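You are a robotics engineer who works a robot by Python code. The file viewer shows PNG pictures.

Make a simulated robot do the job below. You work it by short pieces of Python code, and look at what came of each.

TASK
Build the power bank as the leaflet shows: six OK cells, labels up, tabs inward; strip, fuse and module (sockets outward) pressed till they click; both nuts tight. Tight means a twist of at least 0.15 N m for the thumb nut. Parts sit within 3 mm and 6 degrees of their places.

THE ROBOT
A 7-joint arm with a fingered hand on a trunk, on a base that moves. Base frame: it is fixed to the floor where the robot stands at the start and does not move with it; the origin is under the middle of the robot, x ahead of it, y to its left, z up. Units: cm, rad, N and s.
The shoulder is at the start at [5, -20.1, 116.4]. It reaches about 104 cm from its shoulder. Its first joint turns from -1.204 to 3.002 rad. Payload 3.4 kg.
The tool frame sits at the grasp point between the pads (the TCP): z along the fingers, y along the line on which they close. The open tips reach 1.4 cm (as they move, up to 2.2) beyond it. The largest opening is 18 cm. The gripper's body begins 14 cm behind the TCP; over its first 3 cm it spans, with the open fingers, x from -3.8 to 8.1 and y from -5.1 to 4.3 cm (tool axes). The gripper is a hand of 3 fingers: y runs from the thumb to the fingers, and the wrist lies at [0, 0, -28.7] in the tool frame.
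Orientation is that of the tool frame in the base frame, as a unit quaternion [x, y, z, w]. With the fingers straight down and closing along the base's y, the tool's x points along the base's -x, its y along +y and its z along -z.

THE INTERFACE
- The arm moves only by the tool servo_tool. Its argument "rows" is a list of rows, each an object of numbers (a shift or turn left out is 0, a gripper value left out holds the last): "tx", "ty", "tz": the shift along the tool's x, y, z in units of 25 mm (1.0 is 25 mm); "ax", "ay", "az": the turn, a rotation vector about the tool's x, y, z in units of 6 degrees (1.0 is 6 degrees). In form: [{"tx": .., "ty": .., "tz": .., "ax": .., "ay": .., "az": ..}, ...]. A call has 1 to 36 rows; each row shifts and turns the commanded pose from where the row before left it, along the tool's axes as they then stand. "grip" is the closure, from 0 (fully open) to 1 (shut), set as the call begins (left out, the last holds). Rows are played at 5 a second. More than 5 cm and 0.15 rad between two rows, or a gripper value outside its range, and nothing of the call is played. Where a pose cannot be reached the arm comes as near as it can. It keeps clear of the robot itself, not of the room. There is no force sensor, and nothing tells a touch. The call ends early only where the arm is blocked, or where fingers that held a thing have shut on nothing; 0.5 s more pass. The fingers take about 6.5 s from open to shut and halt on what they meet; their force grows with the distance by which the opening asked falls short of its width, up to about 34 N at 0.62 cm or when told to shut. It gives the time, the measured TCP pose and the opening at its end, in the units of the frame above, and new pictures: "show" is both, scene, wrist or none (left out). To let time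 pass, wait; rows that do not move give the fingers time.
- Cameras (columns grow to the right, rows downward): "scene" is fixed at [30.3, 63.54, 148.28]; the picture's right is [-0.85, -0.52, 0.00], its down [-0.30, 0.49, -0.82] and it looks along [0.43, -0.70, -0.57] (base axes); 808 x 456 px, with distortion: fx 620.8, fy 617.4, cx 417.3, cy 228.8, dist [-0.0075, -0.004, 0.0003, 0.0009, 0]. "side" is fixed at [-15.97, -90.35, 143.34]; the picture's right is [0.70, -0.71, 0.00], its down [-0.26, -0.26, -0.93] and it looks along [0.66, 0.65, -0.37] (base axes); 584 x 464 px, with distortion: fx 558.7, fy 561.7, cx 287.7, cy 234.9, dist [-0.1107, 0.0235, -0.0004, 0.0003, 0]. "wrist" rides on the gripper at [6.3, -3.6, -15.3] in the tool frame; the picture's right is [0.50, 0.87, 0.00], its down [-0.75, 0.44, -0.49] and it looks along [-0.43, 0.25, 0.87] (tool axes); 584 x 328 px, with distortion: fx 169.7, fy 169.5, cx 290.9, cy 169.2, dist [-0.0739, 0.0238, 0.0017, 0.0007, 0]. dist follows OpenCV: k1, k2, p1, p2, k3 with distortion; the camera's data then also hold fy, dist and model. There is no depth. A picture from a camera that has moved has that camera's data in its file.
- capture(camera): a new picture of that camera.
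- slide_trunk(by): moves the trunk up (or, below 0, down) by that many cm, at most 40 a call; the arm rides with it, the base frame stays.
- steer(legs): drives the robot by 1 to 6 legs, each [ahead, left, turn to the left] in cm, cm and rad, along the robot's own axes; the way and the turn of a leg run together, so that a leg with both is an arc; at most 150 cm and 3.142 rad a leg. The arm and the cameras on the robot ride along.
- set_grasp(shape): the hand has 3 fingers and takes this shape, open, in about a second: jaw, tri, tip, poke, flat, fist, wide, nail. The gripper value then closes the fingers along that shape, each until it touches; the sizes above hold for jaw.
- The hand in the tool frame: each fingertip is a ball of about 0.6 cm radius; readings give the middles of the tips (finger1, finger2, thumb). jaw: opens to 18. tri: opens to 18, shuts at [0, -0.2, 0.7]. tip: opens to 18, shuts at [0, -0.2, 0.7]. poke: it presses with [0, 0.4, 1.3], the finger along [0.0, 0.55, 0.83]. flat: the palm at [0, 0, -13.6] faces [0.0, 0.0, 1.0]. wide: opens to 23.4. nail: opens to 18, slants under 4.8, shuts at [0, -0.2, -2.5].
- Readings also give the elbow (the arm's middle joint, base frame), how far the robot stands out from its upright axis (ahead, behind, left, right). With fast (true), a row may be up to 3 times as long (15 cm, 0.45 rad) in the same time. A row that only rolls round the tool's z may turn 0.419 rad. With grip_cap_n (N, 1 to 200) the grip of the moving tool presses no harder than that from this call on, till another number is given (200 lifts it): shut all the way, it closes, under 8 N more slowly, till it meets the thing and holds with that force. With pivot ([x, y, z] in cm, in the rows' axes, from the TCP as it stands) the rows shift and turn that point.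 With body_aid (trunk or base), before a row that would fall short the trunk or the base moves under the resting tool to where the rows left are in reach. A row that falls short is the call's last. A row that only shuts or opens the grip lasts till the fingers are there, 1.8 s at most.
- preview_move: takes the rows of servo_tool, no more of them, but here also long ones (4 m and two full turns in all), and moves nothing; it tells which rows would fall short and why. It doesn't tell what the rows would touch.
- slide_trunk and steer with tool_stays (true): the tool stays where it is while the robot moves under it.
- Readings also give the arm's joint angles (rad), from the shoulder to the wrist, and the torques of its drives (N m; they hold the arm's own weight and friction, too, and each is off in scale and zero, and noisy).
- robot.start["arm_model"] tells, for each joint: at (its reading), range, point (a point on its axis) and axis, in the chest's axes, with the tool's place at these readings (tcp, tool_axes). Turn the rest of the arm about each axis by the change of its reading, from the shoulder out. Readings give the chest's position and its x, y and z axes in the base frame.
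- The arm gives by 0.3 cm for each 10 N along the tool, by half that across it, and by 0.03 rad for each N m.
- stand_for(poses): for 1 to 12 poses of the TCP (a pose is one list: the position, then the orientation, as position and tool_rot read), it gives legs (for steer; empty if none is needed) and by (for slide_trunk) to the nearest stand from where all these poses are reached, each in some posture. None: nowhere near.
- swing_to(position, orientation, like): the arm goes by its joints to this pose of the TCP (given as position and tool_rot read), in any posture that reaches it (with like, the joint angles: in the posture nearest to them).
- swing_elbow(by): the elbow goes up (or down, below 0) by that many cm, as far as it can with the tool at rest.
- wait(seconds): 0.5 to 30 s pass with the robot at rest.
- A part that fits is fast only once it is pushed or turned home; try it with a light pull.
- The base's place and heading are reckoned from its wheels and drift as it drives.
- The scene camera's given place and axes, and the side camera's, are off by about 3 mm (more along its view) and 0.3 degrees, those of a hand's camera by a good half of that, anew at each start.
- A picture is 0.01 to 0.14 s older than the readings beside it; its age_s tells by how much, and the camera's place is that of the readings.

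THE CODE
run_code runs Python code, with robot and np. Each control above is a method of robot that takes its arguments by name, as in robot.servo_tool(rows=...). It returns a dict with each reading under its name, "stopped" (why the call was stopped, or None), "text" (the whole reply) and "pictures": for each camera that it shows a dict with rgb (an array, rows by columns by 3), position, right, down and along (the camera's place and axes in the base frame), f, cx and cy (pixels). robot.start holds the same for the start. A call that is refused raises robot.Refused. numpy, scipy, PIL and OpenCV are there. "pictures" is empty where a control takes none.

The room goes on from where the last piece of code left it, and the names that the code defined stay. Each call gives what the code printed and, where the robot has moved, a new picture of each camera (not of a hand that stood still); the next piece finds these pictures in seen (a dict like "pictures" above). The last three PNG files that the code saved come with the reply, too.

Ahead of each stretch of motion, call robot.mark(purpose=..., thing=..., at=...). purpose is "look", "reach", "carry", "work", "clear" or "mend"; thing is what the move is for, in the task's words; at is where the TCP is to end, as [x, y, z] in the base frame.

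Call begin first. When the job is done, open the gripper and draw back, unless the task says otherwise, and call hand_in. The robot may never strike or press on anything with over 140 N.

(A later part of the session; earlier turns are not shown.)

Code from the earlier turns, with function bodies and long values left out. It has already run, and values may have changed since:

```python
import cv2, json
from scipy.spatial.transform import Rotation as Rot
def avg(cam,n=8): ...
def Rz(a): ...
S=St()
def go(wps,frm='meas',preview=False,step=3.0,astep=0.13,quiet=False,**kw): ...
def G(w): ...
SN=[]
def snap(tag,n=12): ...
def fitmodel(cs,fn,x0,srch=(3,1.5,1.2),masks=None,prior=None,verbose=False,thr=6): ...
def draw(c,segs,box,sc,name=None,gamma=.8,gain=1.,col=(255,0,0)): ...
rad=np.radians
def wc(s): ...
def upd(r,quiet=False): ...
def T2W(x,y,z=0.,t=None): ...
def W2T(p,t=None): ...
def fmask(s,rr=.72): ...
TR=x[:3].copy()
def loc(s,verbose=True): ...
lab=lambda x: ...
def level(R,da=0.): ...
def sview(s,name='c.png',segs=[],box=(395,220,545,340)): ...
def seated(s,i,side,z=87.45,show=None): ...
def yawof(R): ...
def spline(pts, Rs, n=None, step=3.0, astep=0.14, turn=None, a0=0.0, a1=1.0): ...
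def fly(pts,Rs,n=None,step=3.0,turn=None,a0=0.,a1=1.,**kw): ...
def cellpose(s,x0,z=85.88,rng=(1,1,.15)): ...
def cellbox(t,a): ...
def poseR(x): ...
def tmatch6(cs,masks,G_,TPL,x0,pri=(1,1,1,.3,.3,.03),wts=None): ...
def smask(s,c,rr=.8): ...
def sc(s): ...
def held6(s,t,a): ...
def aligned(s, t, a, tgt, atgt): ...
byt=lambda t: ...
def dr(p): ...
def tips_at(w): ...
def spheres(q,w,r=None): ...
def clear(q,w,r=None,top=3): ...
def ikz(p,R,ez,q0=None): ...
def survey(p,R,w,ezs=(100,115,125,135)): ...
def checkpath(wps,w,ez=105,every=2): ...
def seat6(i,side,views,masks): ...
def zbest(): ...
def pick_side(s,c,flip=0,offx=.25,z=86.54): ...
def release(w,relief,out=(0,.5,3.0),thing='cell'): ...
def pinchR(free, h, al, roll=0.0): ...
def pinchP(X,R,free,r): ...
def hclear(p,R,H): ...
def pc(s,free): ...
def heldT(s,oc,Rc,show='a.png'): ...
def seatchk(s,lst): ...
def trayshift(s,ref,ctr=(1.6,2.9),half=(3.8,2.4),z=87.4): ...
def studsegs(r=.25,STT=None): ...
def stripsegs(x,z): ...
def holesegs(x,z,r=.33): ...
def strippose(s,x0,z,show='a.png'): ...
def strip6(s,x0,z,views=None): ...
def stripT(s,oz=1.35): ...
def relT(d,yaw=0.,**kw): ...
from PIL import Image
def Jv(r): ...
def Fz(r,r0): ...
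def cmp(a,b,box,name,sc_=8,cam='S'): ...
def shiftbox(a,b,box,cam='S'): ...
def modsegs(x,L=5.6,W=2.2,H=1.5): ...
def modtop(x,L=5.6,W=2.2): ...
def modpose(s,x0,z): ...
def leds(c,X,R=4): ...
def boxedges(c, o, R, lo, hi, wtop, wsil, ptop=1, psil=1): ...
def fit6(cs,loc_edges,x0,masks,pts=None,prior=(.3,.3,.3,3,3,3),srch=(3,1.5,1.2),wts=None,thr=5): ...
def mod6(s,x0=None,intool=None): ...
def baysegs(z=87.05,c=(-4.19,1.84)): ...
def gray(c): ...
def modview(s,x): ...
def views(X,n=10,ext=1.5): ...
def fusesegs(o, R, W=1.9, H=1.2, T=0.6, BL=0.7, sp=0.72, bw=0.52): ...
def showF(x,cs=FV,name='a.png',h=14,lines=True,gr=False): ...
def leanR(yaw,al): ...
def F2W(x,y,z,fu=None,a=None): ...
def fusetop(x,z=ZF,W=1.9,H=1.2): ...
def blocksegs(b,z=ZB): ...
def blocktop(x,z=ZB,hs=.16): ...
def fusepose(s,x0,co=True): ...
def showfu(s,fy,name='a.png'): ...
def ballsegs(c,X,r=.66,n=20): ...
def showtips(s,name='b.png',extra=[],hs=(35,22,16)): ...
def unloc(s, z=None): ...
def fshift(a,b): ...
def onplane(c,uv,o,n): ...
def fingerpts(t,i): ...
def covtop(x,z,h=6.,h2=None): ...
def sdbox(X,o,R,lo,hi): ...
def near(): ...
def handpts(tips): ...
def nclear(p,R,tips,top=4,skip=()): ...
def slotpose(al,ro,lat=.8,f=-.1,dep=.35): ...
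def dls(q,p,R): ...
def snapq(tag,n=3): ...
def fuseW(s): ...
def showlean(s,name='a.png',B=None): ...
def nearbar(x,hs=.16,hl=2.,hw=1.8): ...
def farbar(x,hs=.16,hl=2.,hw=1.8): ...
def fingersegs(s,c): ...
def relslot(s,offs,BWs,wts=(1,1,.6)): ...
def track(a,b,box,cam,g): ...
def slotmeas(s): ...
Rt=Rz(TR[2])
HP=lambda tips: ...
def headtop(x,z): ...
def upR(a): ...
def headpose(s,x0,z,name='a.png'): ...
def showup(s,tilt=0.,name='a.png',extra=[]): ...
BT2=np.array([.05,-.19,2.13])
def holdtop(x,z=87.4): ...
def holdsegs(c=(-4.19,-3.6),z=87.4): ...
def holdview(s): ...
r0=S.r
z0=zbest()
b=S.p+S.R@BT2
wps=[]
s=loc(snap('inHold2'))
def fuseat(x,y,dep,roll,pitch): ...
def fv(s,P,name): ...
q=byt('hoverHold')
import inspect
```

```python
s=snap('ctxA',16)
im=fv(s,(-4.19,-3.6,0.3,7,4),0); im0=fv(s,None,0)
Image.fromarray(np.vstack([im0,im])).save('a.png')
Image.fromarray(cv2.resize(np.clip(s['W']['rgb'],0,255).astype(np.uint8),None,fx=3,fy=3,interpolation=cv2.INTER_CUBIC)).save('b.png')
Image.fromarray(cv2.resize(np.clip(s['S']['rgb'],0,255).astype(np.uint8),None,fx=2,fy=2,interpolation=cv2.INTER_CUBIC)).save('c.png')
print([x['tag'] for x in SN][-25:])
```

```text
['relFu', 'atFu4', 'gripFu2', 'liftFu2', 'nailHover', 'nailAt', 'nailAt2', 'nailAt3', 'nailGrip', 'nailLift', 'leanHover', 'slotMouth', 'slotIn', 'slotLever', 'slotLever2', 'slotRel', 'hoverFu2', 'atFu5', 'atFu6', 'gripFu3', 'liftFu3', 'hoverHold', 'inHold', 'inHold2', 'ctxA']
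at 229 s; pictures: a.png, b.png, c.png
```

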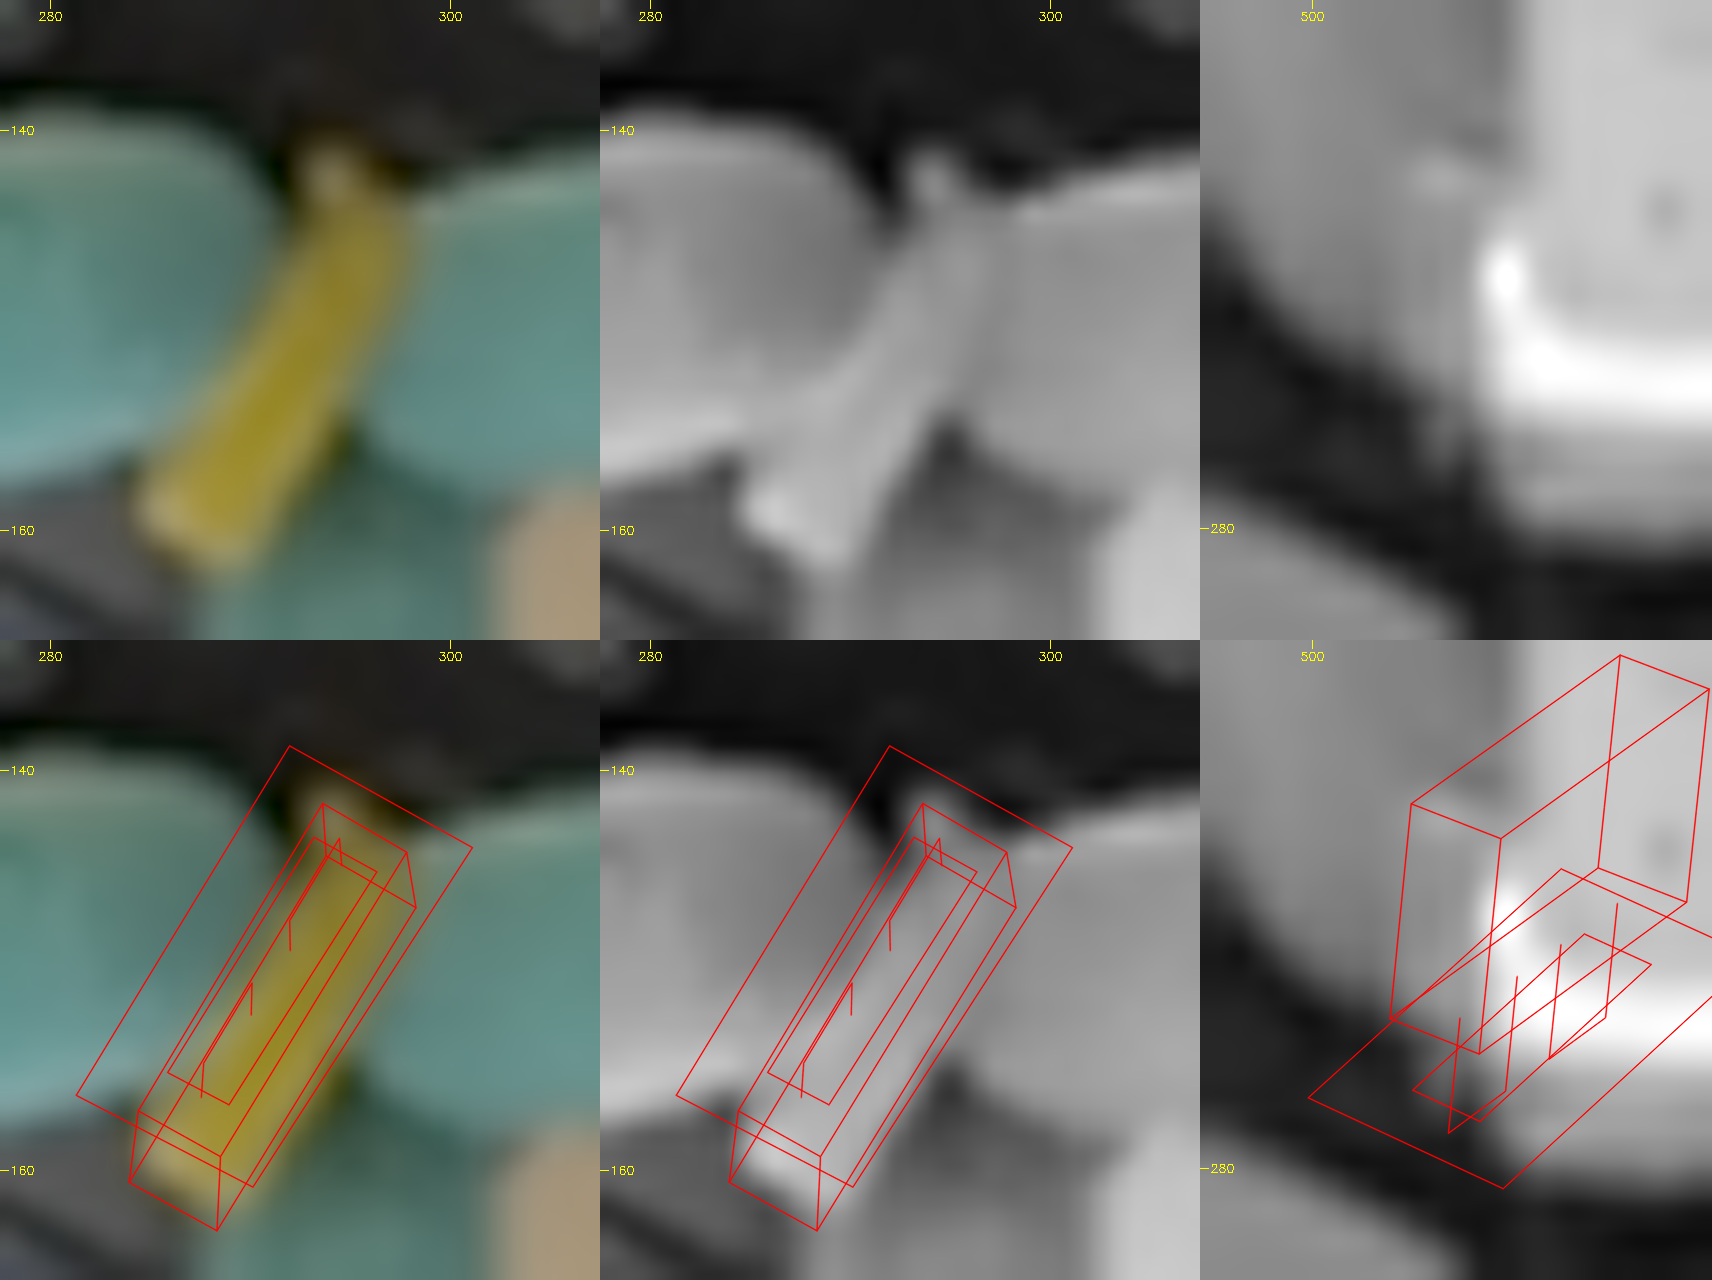

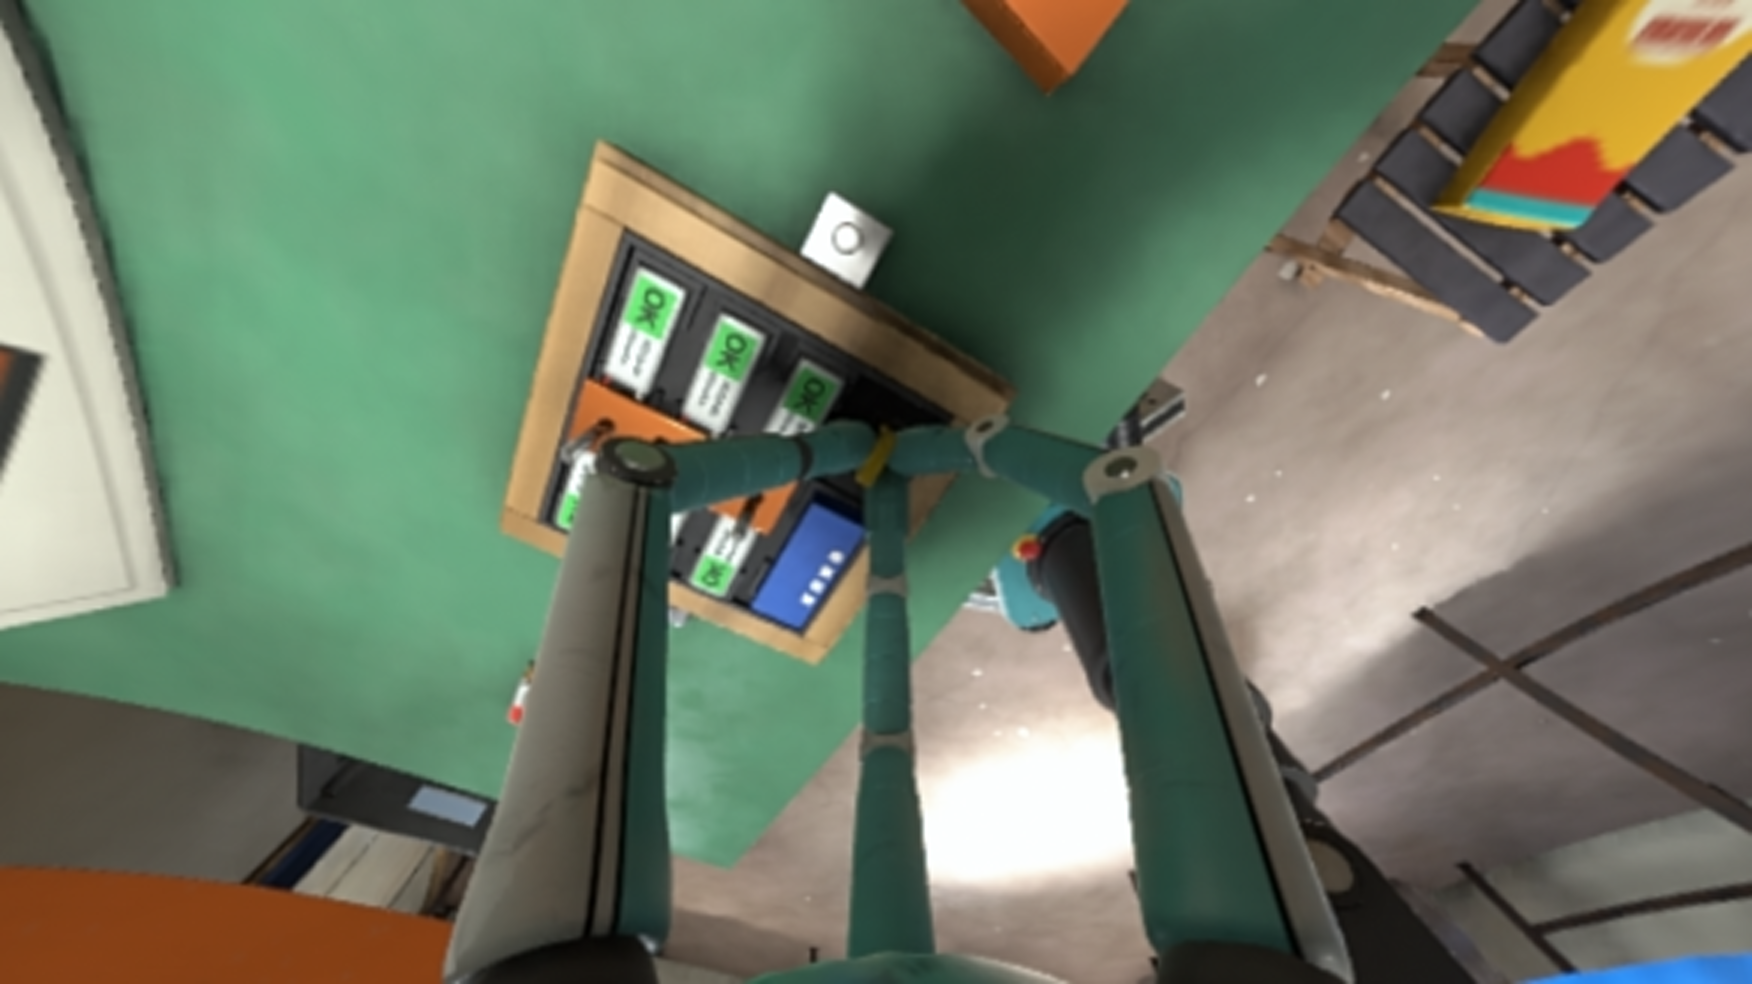

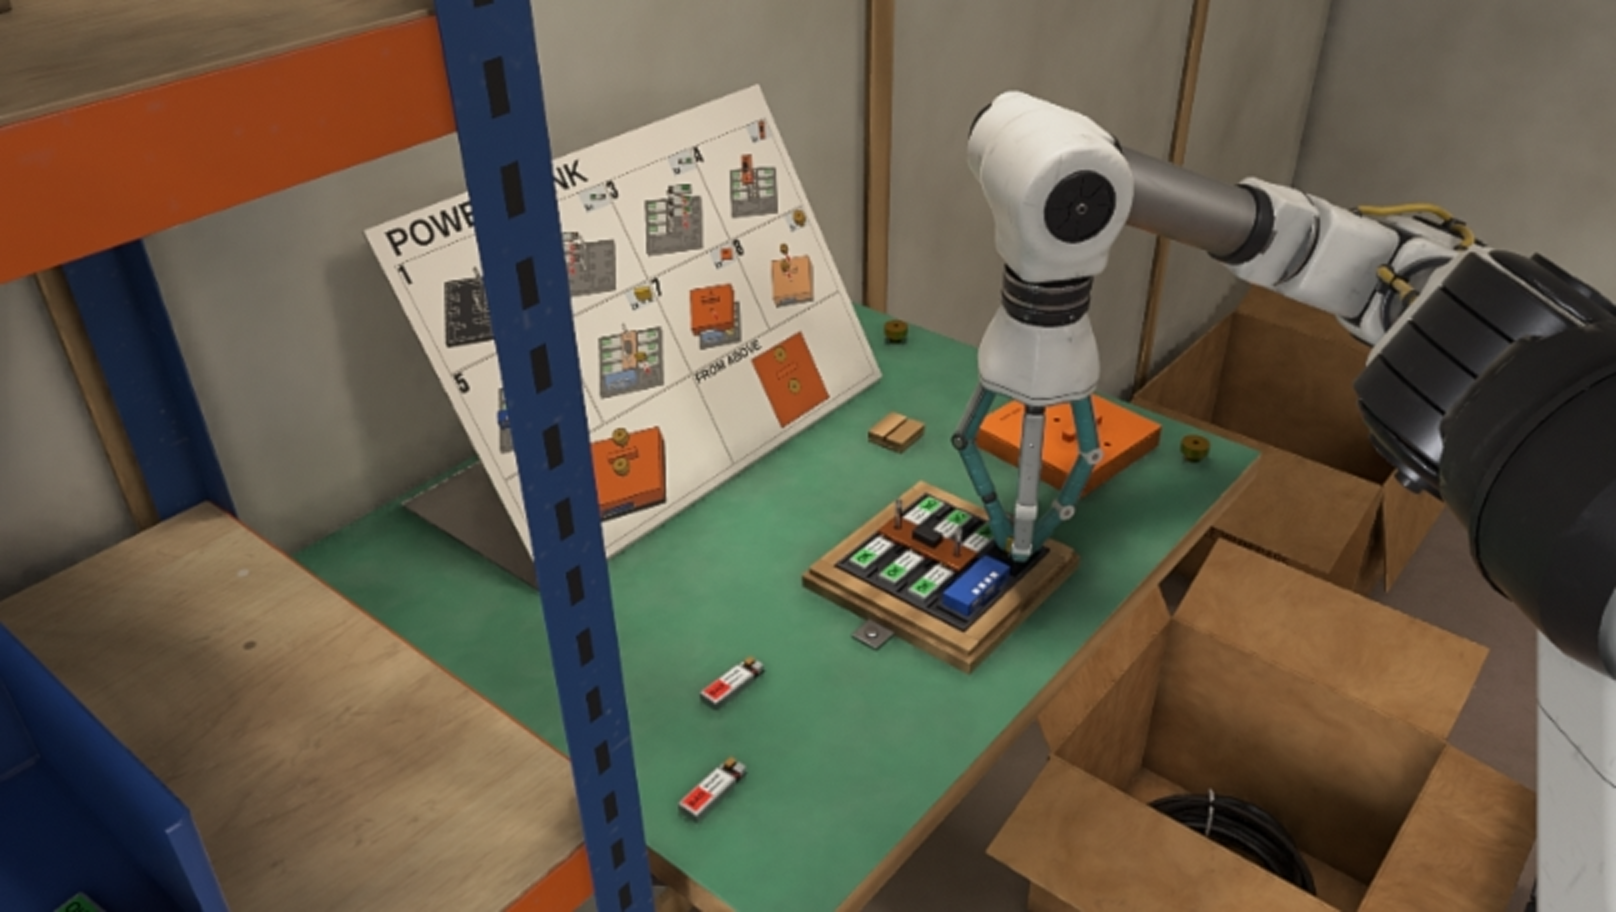

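```python
loc(s)
d=np.array([-4.44,-3.6,0])-W2T(s['p'])*[1,1,0]; d[2]=.6
print(d)
robot.mark(purpose='work',thing='fuse',at=[float(v) for v in S.p+Rt@d])
p=S.p.copy()
go([(p,None),(p,None),(p,None),(p+Rt@d*[.5,.5,.1],None),(p+Rt@d*[1,1,.5],None),(p+Rt@d,None)],grip=G(1.6))
s=snap('fuLoose',16); loc(s)
im=fv(s,(-4.19,-3.6,0.3,0,0),0); im0=fv(s,None,0)
Image.fromarray(np.vstack([im0,im])).save('a.png')
```

```text
nest off [ 0.012 -0.021 -0.    -0.042] tcp in tray [-4.37 -3.66 88.8 ]
[-0.07162573  0.06106904  0.6       ]
t 231.8 p [58.28 -7.27 89.12] read-p [ 0.11 -0.11  0.09] fk-p [-0.2   0.1   0.42] yaw 263.2 z [ 0.005 -0.002 -1.   ] w 1.54 stopped None
   tips [[1.14, 0.84, 0.69], [-1.17, 0.76, 0.7], [0.03, -1.41, 0.73]] 
   q [-0.908, 0.906, 1.358, 2.323, -1.67, 1.977, 0.946] tau [-1.1, 9.61, 7.6, 1.37, 0.63, -0.09, -0.05]
    {"joints allow a turn about the tool's z of": [2.094, -3.84]}
   rows 6 err [-0.17  0.22 -0.23] [-0.    0.01 -0.01]
nest off [-0.17   0.075  0.    -0.178] tcp in tray [-4.44 -3.47 89.3 ]
at 232 s; pictures: scene, wrist, side, a.png
```

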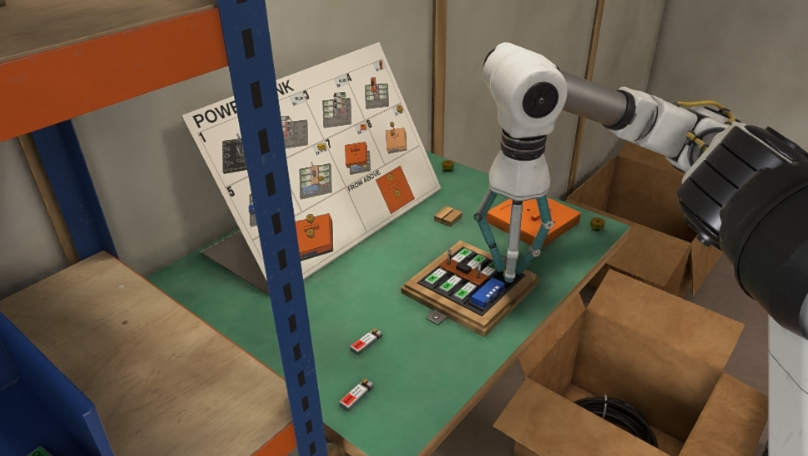

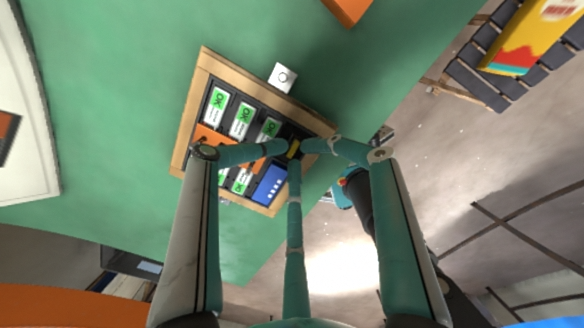

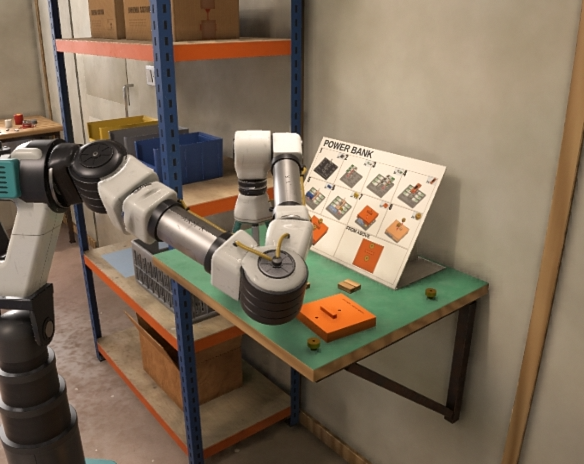

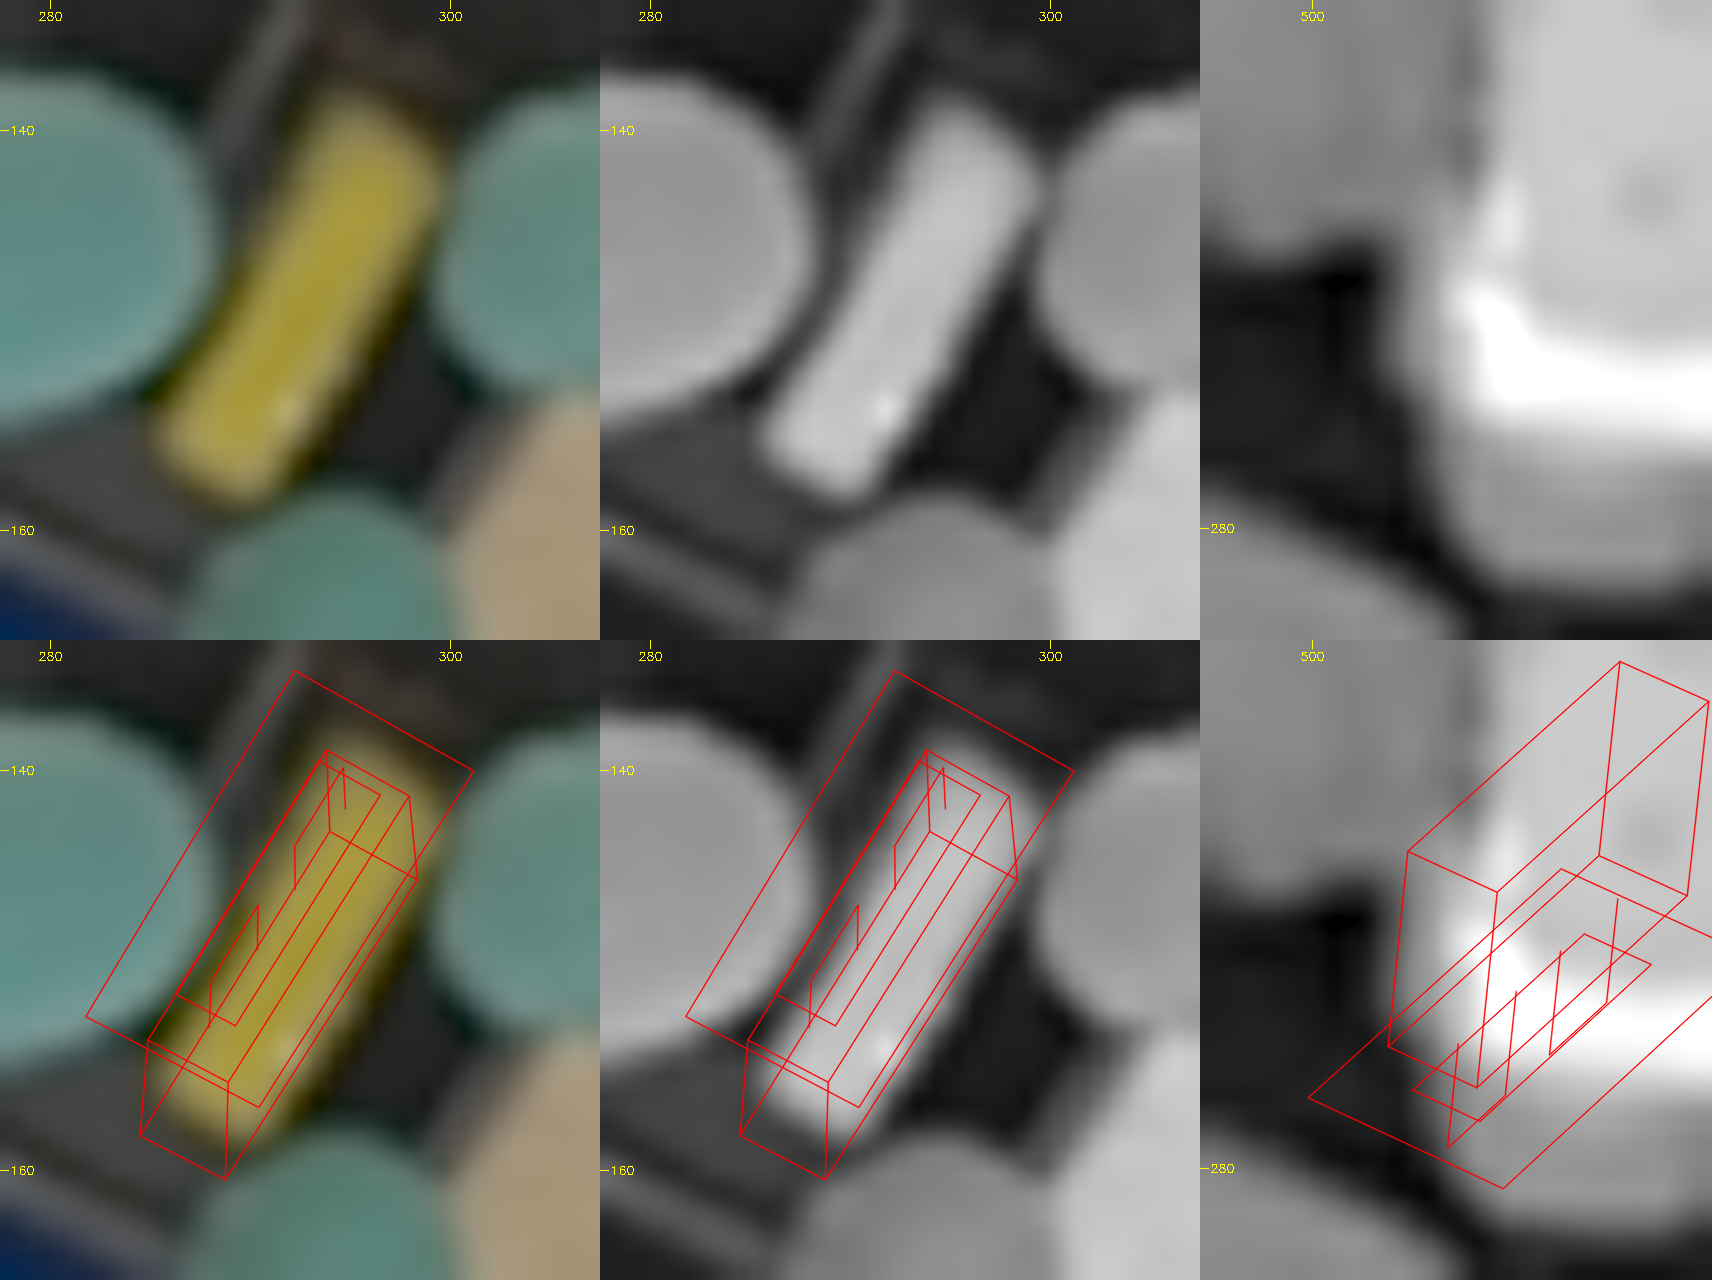

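```python
s['S']=avg('scene',12)
ims=[]
for P in [(-4.19,-3.6,0.3,5,3),(-4.17,-3.62,0.5,0,0),(-4.17,-3.62,0.65,0,0)]:
    ims.append(fv(s,P,0))
Image.fromarray(np.vstack(ims)).resize((1284,1440)).save('a.png')
a=draw(sc(s),[],(490,255,530,290),24,gamma=.6,gain=1.5); b=draw(wc(s),[],(272,128,312,163),24,gamma=.45,gain=1.8)
Image.fromarray(np.hstack([a,b])).save('b.png')
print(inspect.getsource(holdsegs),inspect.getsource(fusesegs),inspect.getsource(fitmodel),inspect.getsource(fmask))
```

```text
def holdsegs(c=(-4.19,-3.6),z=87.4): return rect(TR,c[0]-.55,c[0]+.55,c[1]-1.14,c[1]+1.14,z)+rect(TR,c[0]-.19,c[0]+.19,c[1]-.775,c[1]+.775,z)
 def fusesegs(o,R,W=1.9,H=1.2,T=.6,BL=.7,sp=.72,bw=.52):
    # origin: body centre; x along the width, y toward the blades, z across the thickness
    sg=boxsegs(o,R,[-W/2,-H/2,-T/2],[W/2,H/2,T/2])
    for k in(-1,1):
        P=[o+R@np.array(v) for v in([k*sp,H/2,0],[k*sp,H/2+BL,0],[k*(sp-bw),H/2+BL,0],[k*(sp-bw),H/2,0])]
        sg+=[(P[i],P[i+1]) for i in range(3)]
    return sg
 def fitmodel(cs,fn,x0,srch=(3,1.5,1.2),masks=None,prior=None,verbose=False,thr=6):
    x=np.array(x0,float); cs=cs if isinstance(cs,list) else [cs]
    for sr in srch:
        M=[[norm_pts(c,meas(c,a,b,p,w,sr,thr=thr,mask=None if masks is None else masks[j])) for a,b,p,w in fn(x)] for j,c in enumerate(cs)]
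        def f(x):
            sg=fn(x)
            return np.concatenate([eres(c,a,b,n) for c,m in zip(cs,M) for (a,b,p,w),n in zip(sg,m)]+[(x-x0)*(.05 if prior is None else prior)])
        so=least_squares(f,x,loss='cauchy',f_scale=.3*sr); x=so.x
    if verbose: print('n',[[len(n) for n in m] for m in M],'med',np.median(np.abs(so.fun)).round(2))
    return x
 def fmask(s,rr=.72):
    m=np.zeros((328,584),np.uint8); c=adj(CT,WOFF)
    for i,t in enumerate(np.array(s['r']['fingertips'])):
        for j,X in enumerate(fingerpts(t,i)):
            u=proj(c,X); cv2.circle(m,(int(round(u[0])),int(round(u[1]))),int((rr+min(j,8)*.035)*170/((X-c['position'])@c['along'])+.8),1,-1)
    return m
at 232 s; pictures: a.png, b.png
```

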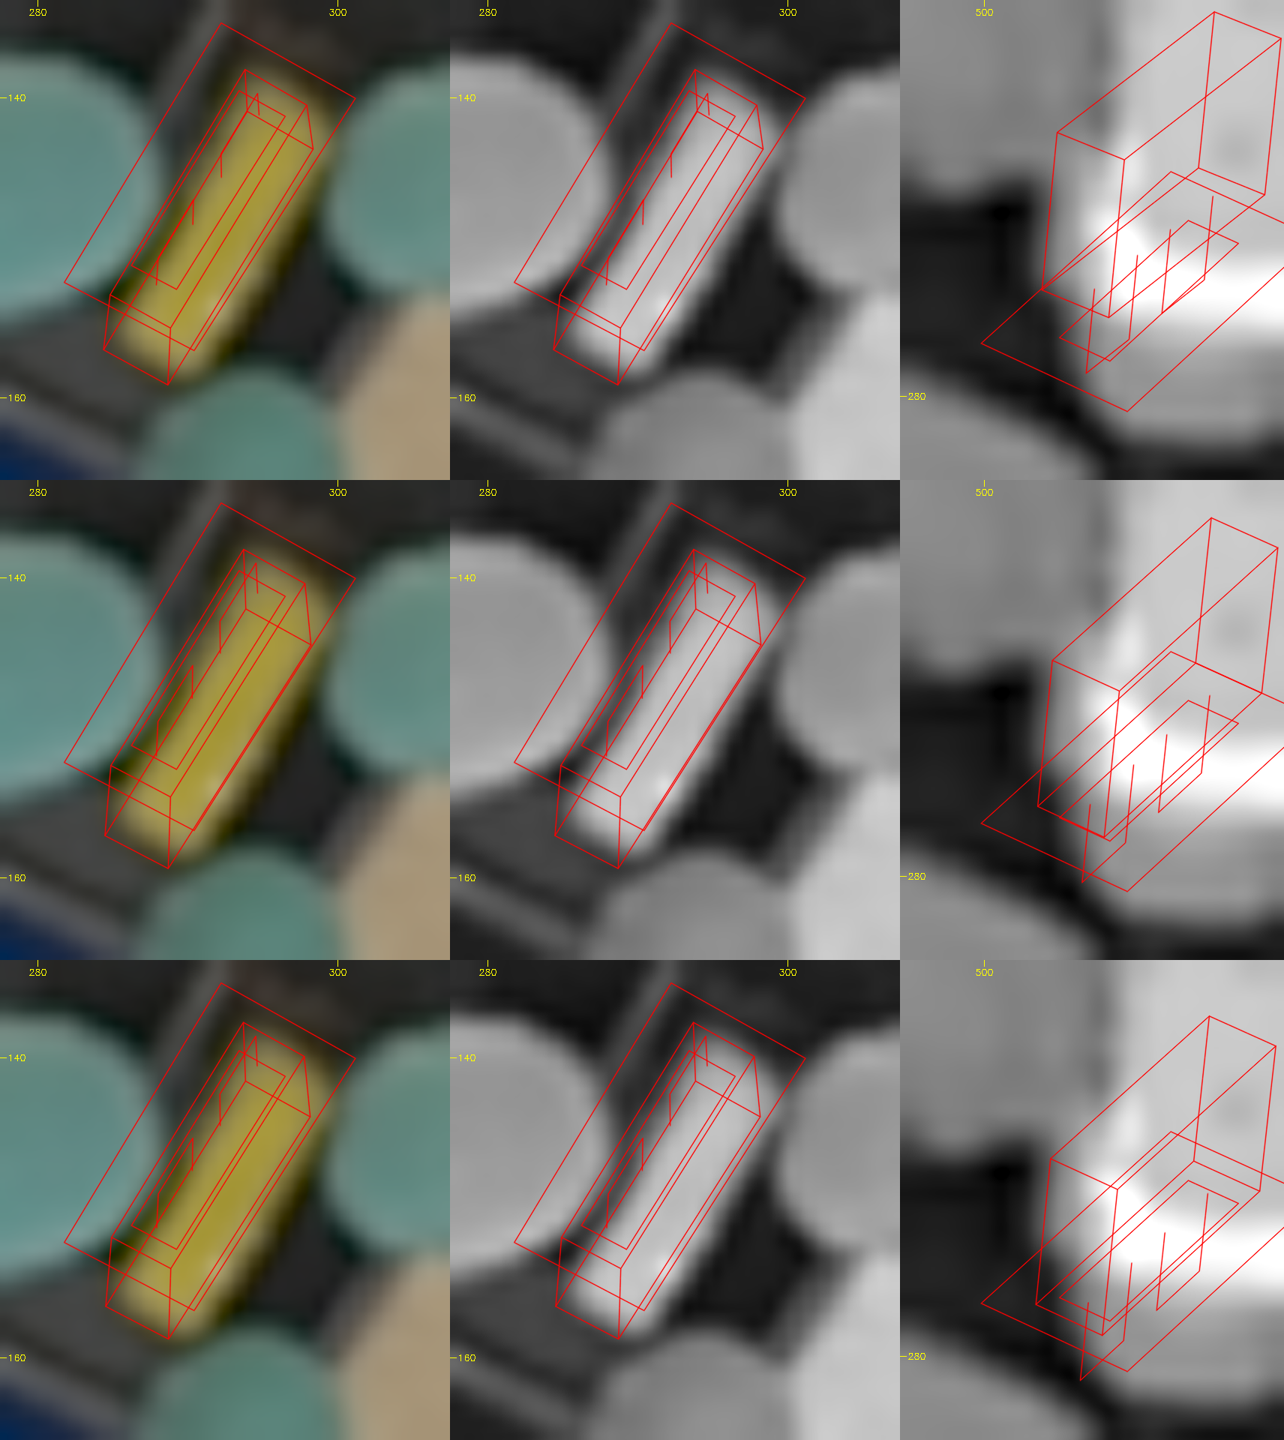

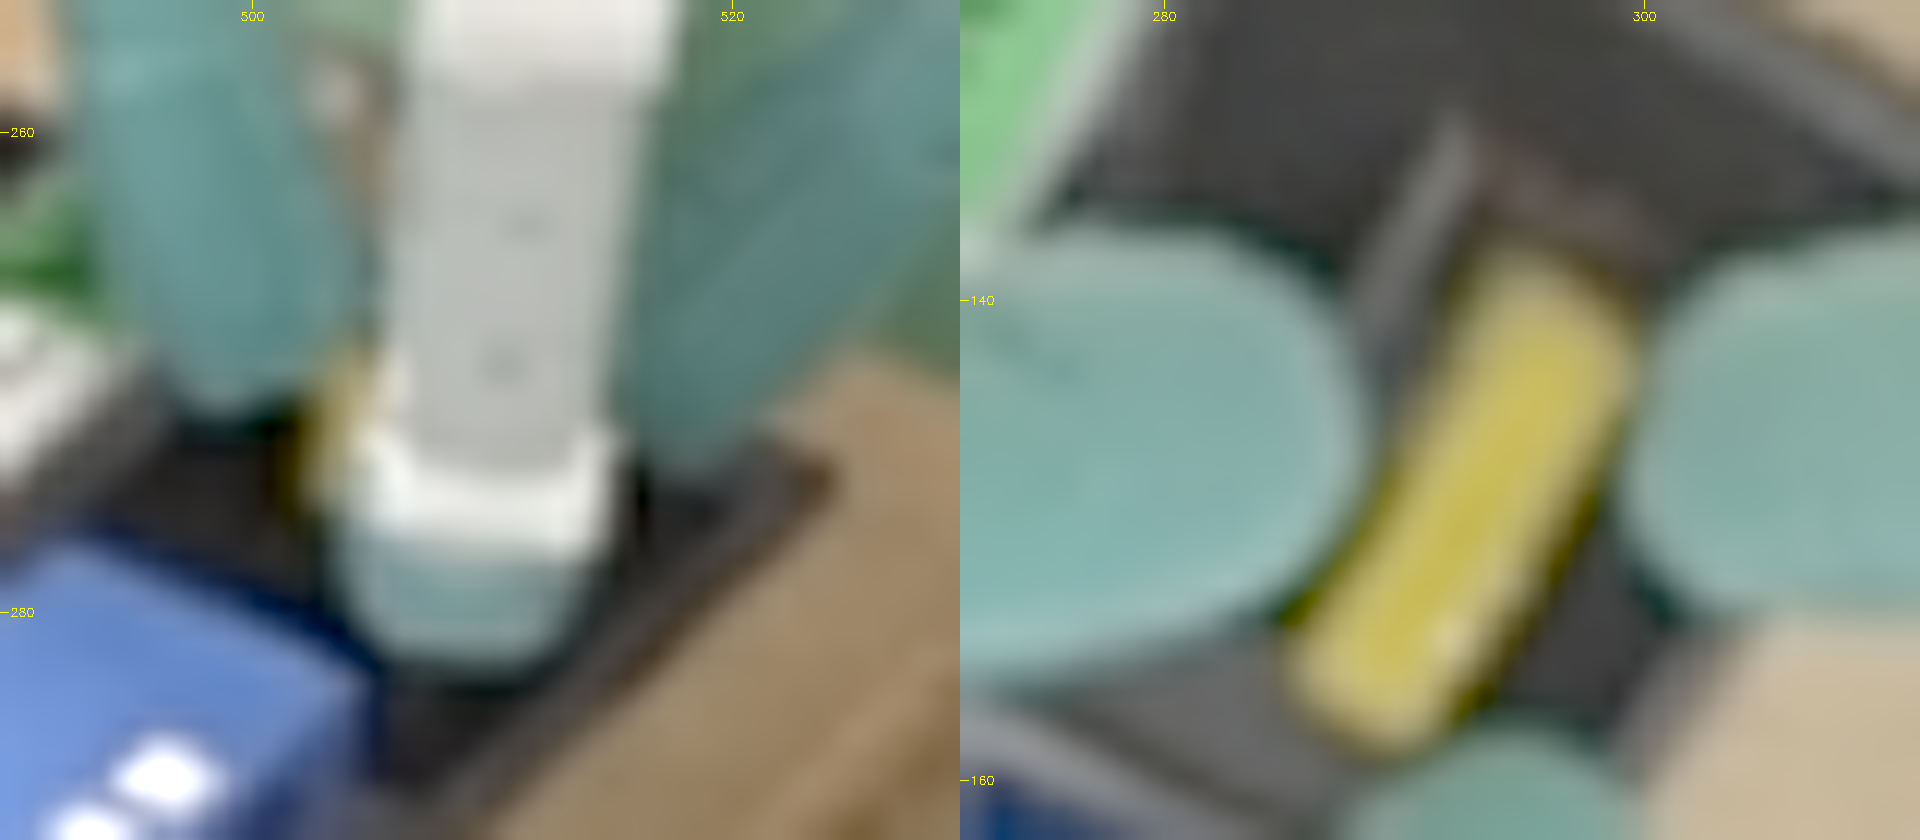

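```python
r0=S.r; z0=zbest()
upd(robot.servo_tool(rows=[{}]*1,grip=1.0,grip_cap_n=20))
s=snap('fuGrip4',16); loc(s); s['S']=avg('scene',8)
im=fv(s,(-4.19,-3.6,0.3,0,0),0); im0=fv(s,None,0)
Image.fromarray(np.vstack([im0,im])).save('a.png'); print(Fz(S.r,r0))
```

```text
t 233.4 p [58.27 -7.27 89.09] read-p [ 0.11 -0.11  0.09] fk-p [-0.19  0.11  0.45] yaw 263.2 z [ 0.004 -0.002 -1.   ] w 0.67 stopped None
   tips [[0.3, 0.38, 0.65], [-0.38, 0.42, 0.54], [-0.01, -0.92, 0.64]] 
   q [-0.908, 0.906, 1.358, 2.323, -1.67, 1.977, 0.946] tau [-1.15, 8.6, 7.82, 1.47, 0.61, -0.18, -0.05]
    {"joints allow a turn about the tool's z of": [2.094, -3.84]}
nest off [-0.173  0.077  0.    -0.165] tcp in tray [-4.44 -3.48 89.25]
0.8736209008905311
at 233 s; pictures: scene, wrist, side, a.png
```

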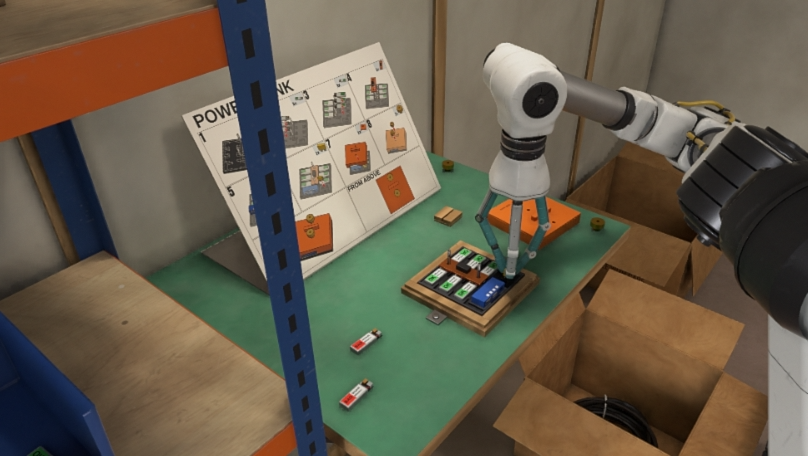

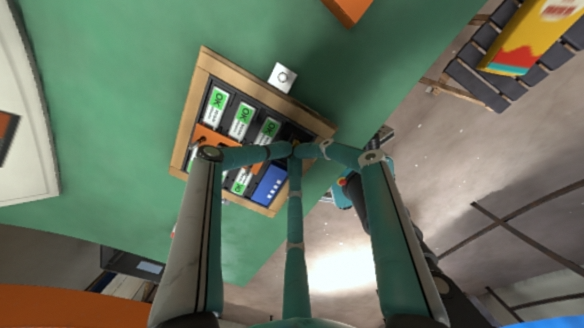

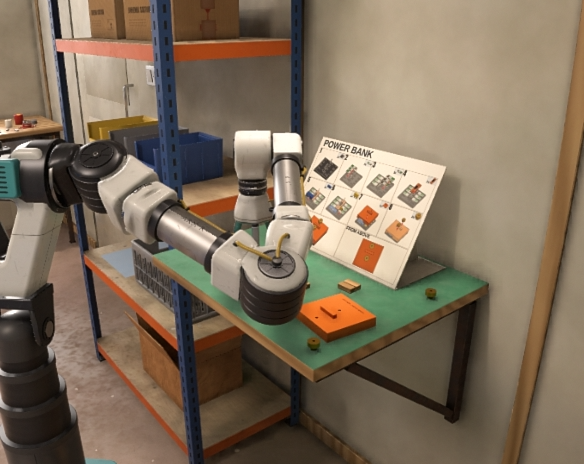

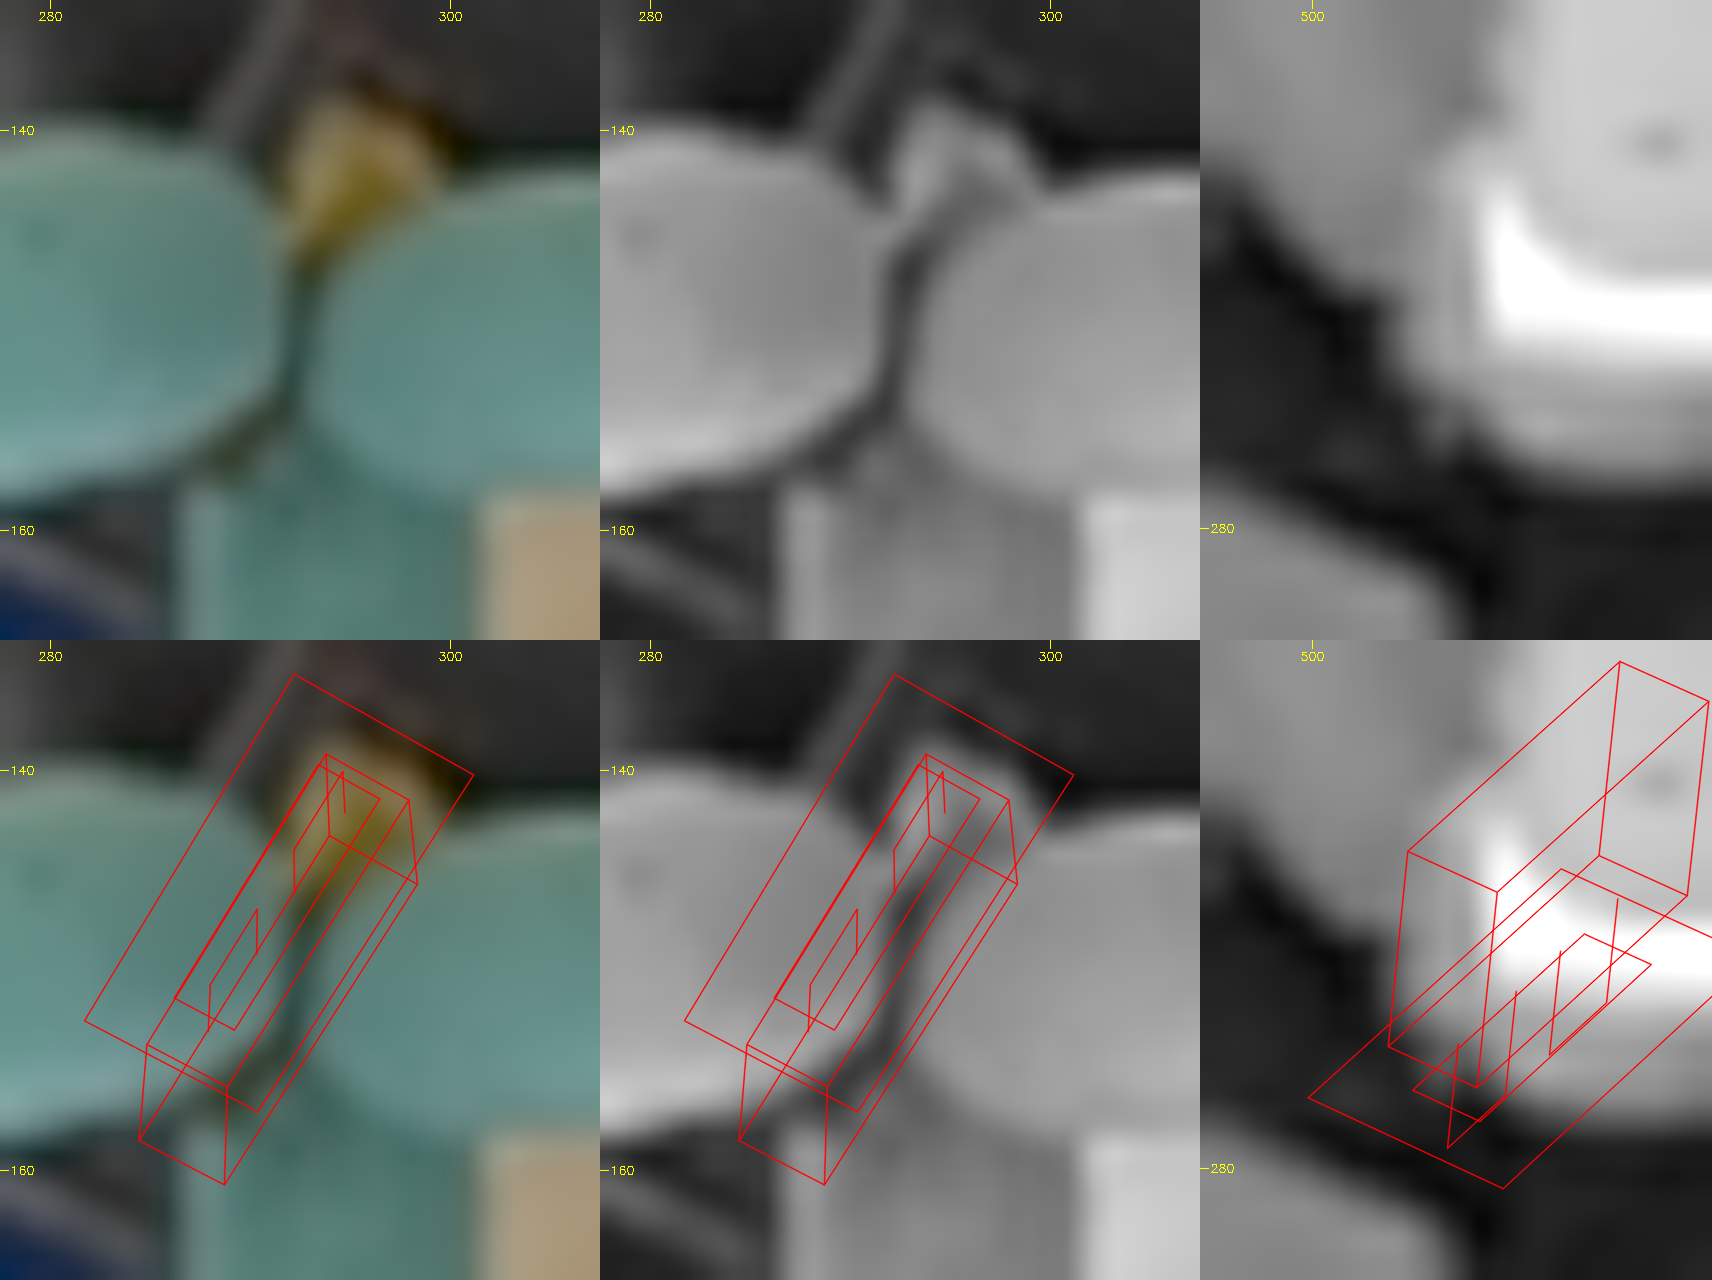

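```python
robot.mark(purpose='work',thing='fuse',at=[float(v) for v in S.p+[0,0,-.4]])
relT((0,0,-.85),n=4)
s=snap('fuPress1',16); loc(s); s['S']=avg('scene',8)
im=fv(s,(-4.19,-3.6,0.65,0,0),0); im0=fv(s,None,0)
Image.fromarray(np.vstack([im0,im])).save('a.png'); print(Fz(S.r,r0))
```

```text
t 234.8 p [58.37 -7.38 88.85] read-p [ 0.02  0.2  -0.07] fk-p [-0.31  0.14  0.25] yaw 263.4 z [ 0.005 -0.002 -1.   ] w 0.74 stopped None
   tips [[0.37, 0.32, 0.64], [-0.36, 0.24, 0.63], [-0.01, -0.92, 0.64]] 
   q [-0.909, 0.899, 1.347, 2.32, -1.682, 1.967, 0.934] tau [-3.28, 6.62, 5.18, 1.41, -0.55, 0.07, -0.04]
    {"joints allow a turn about the tool's z of": [2.094, -3.84]}
   rows 4 err [ 0.1  -0.11  0.62] [-0.01 -0.07  0.17]
nest off [-0.064 -0.045  0.002 -0.088] tcp in tray [-4.46 -3.46 88.94]
12.8708858417898
at 235 s; pictures: scene, wrist, side, a.png
```

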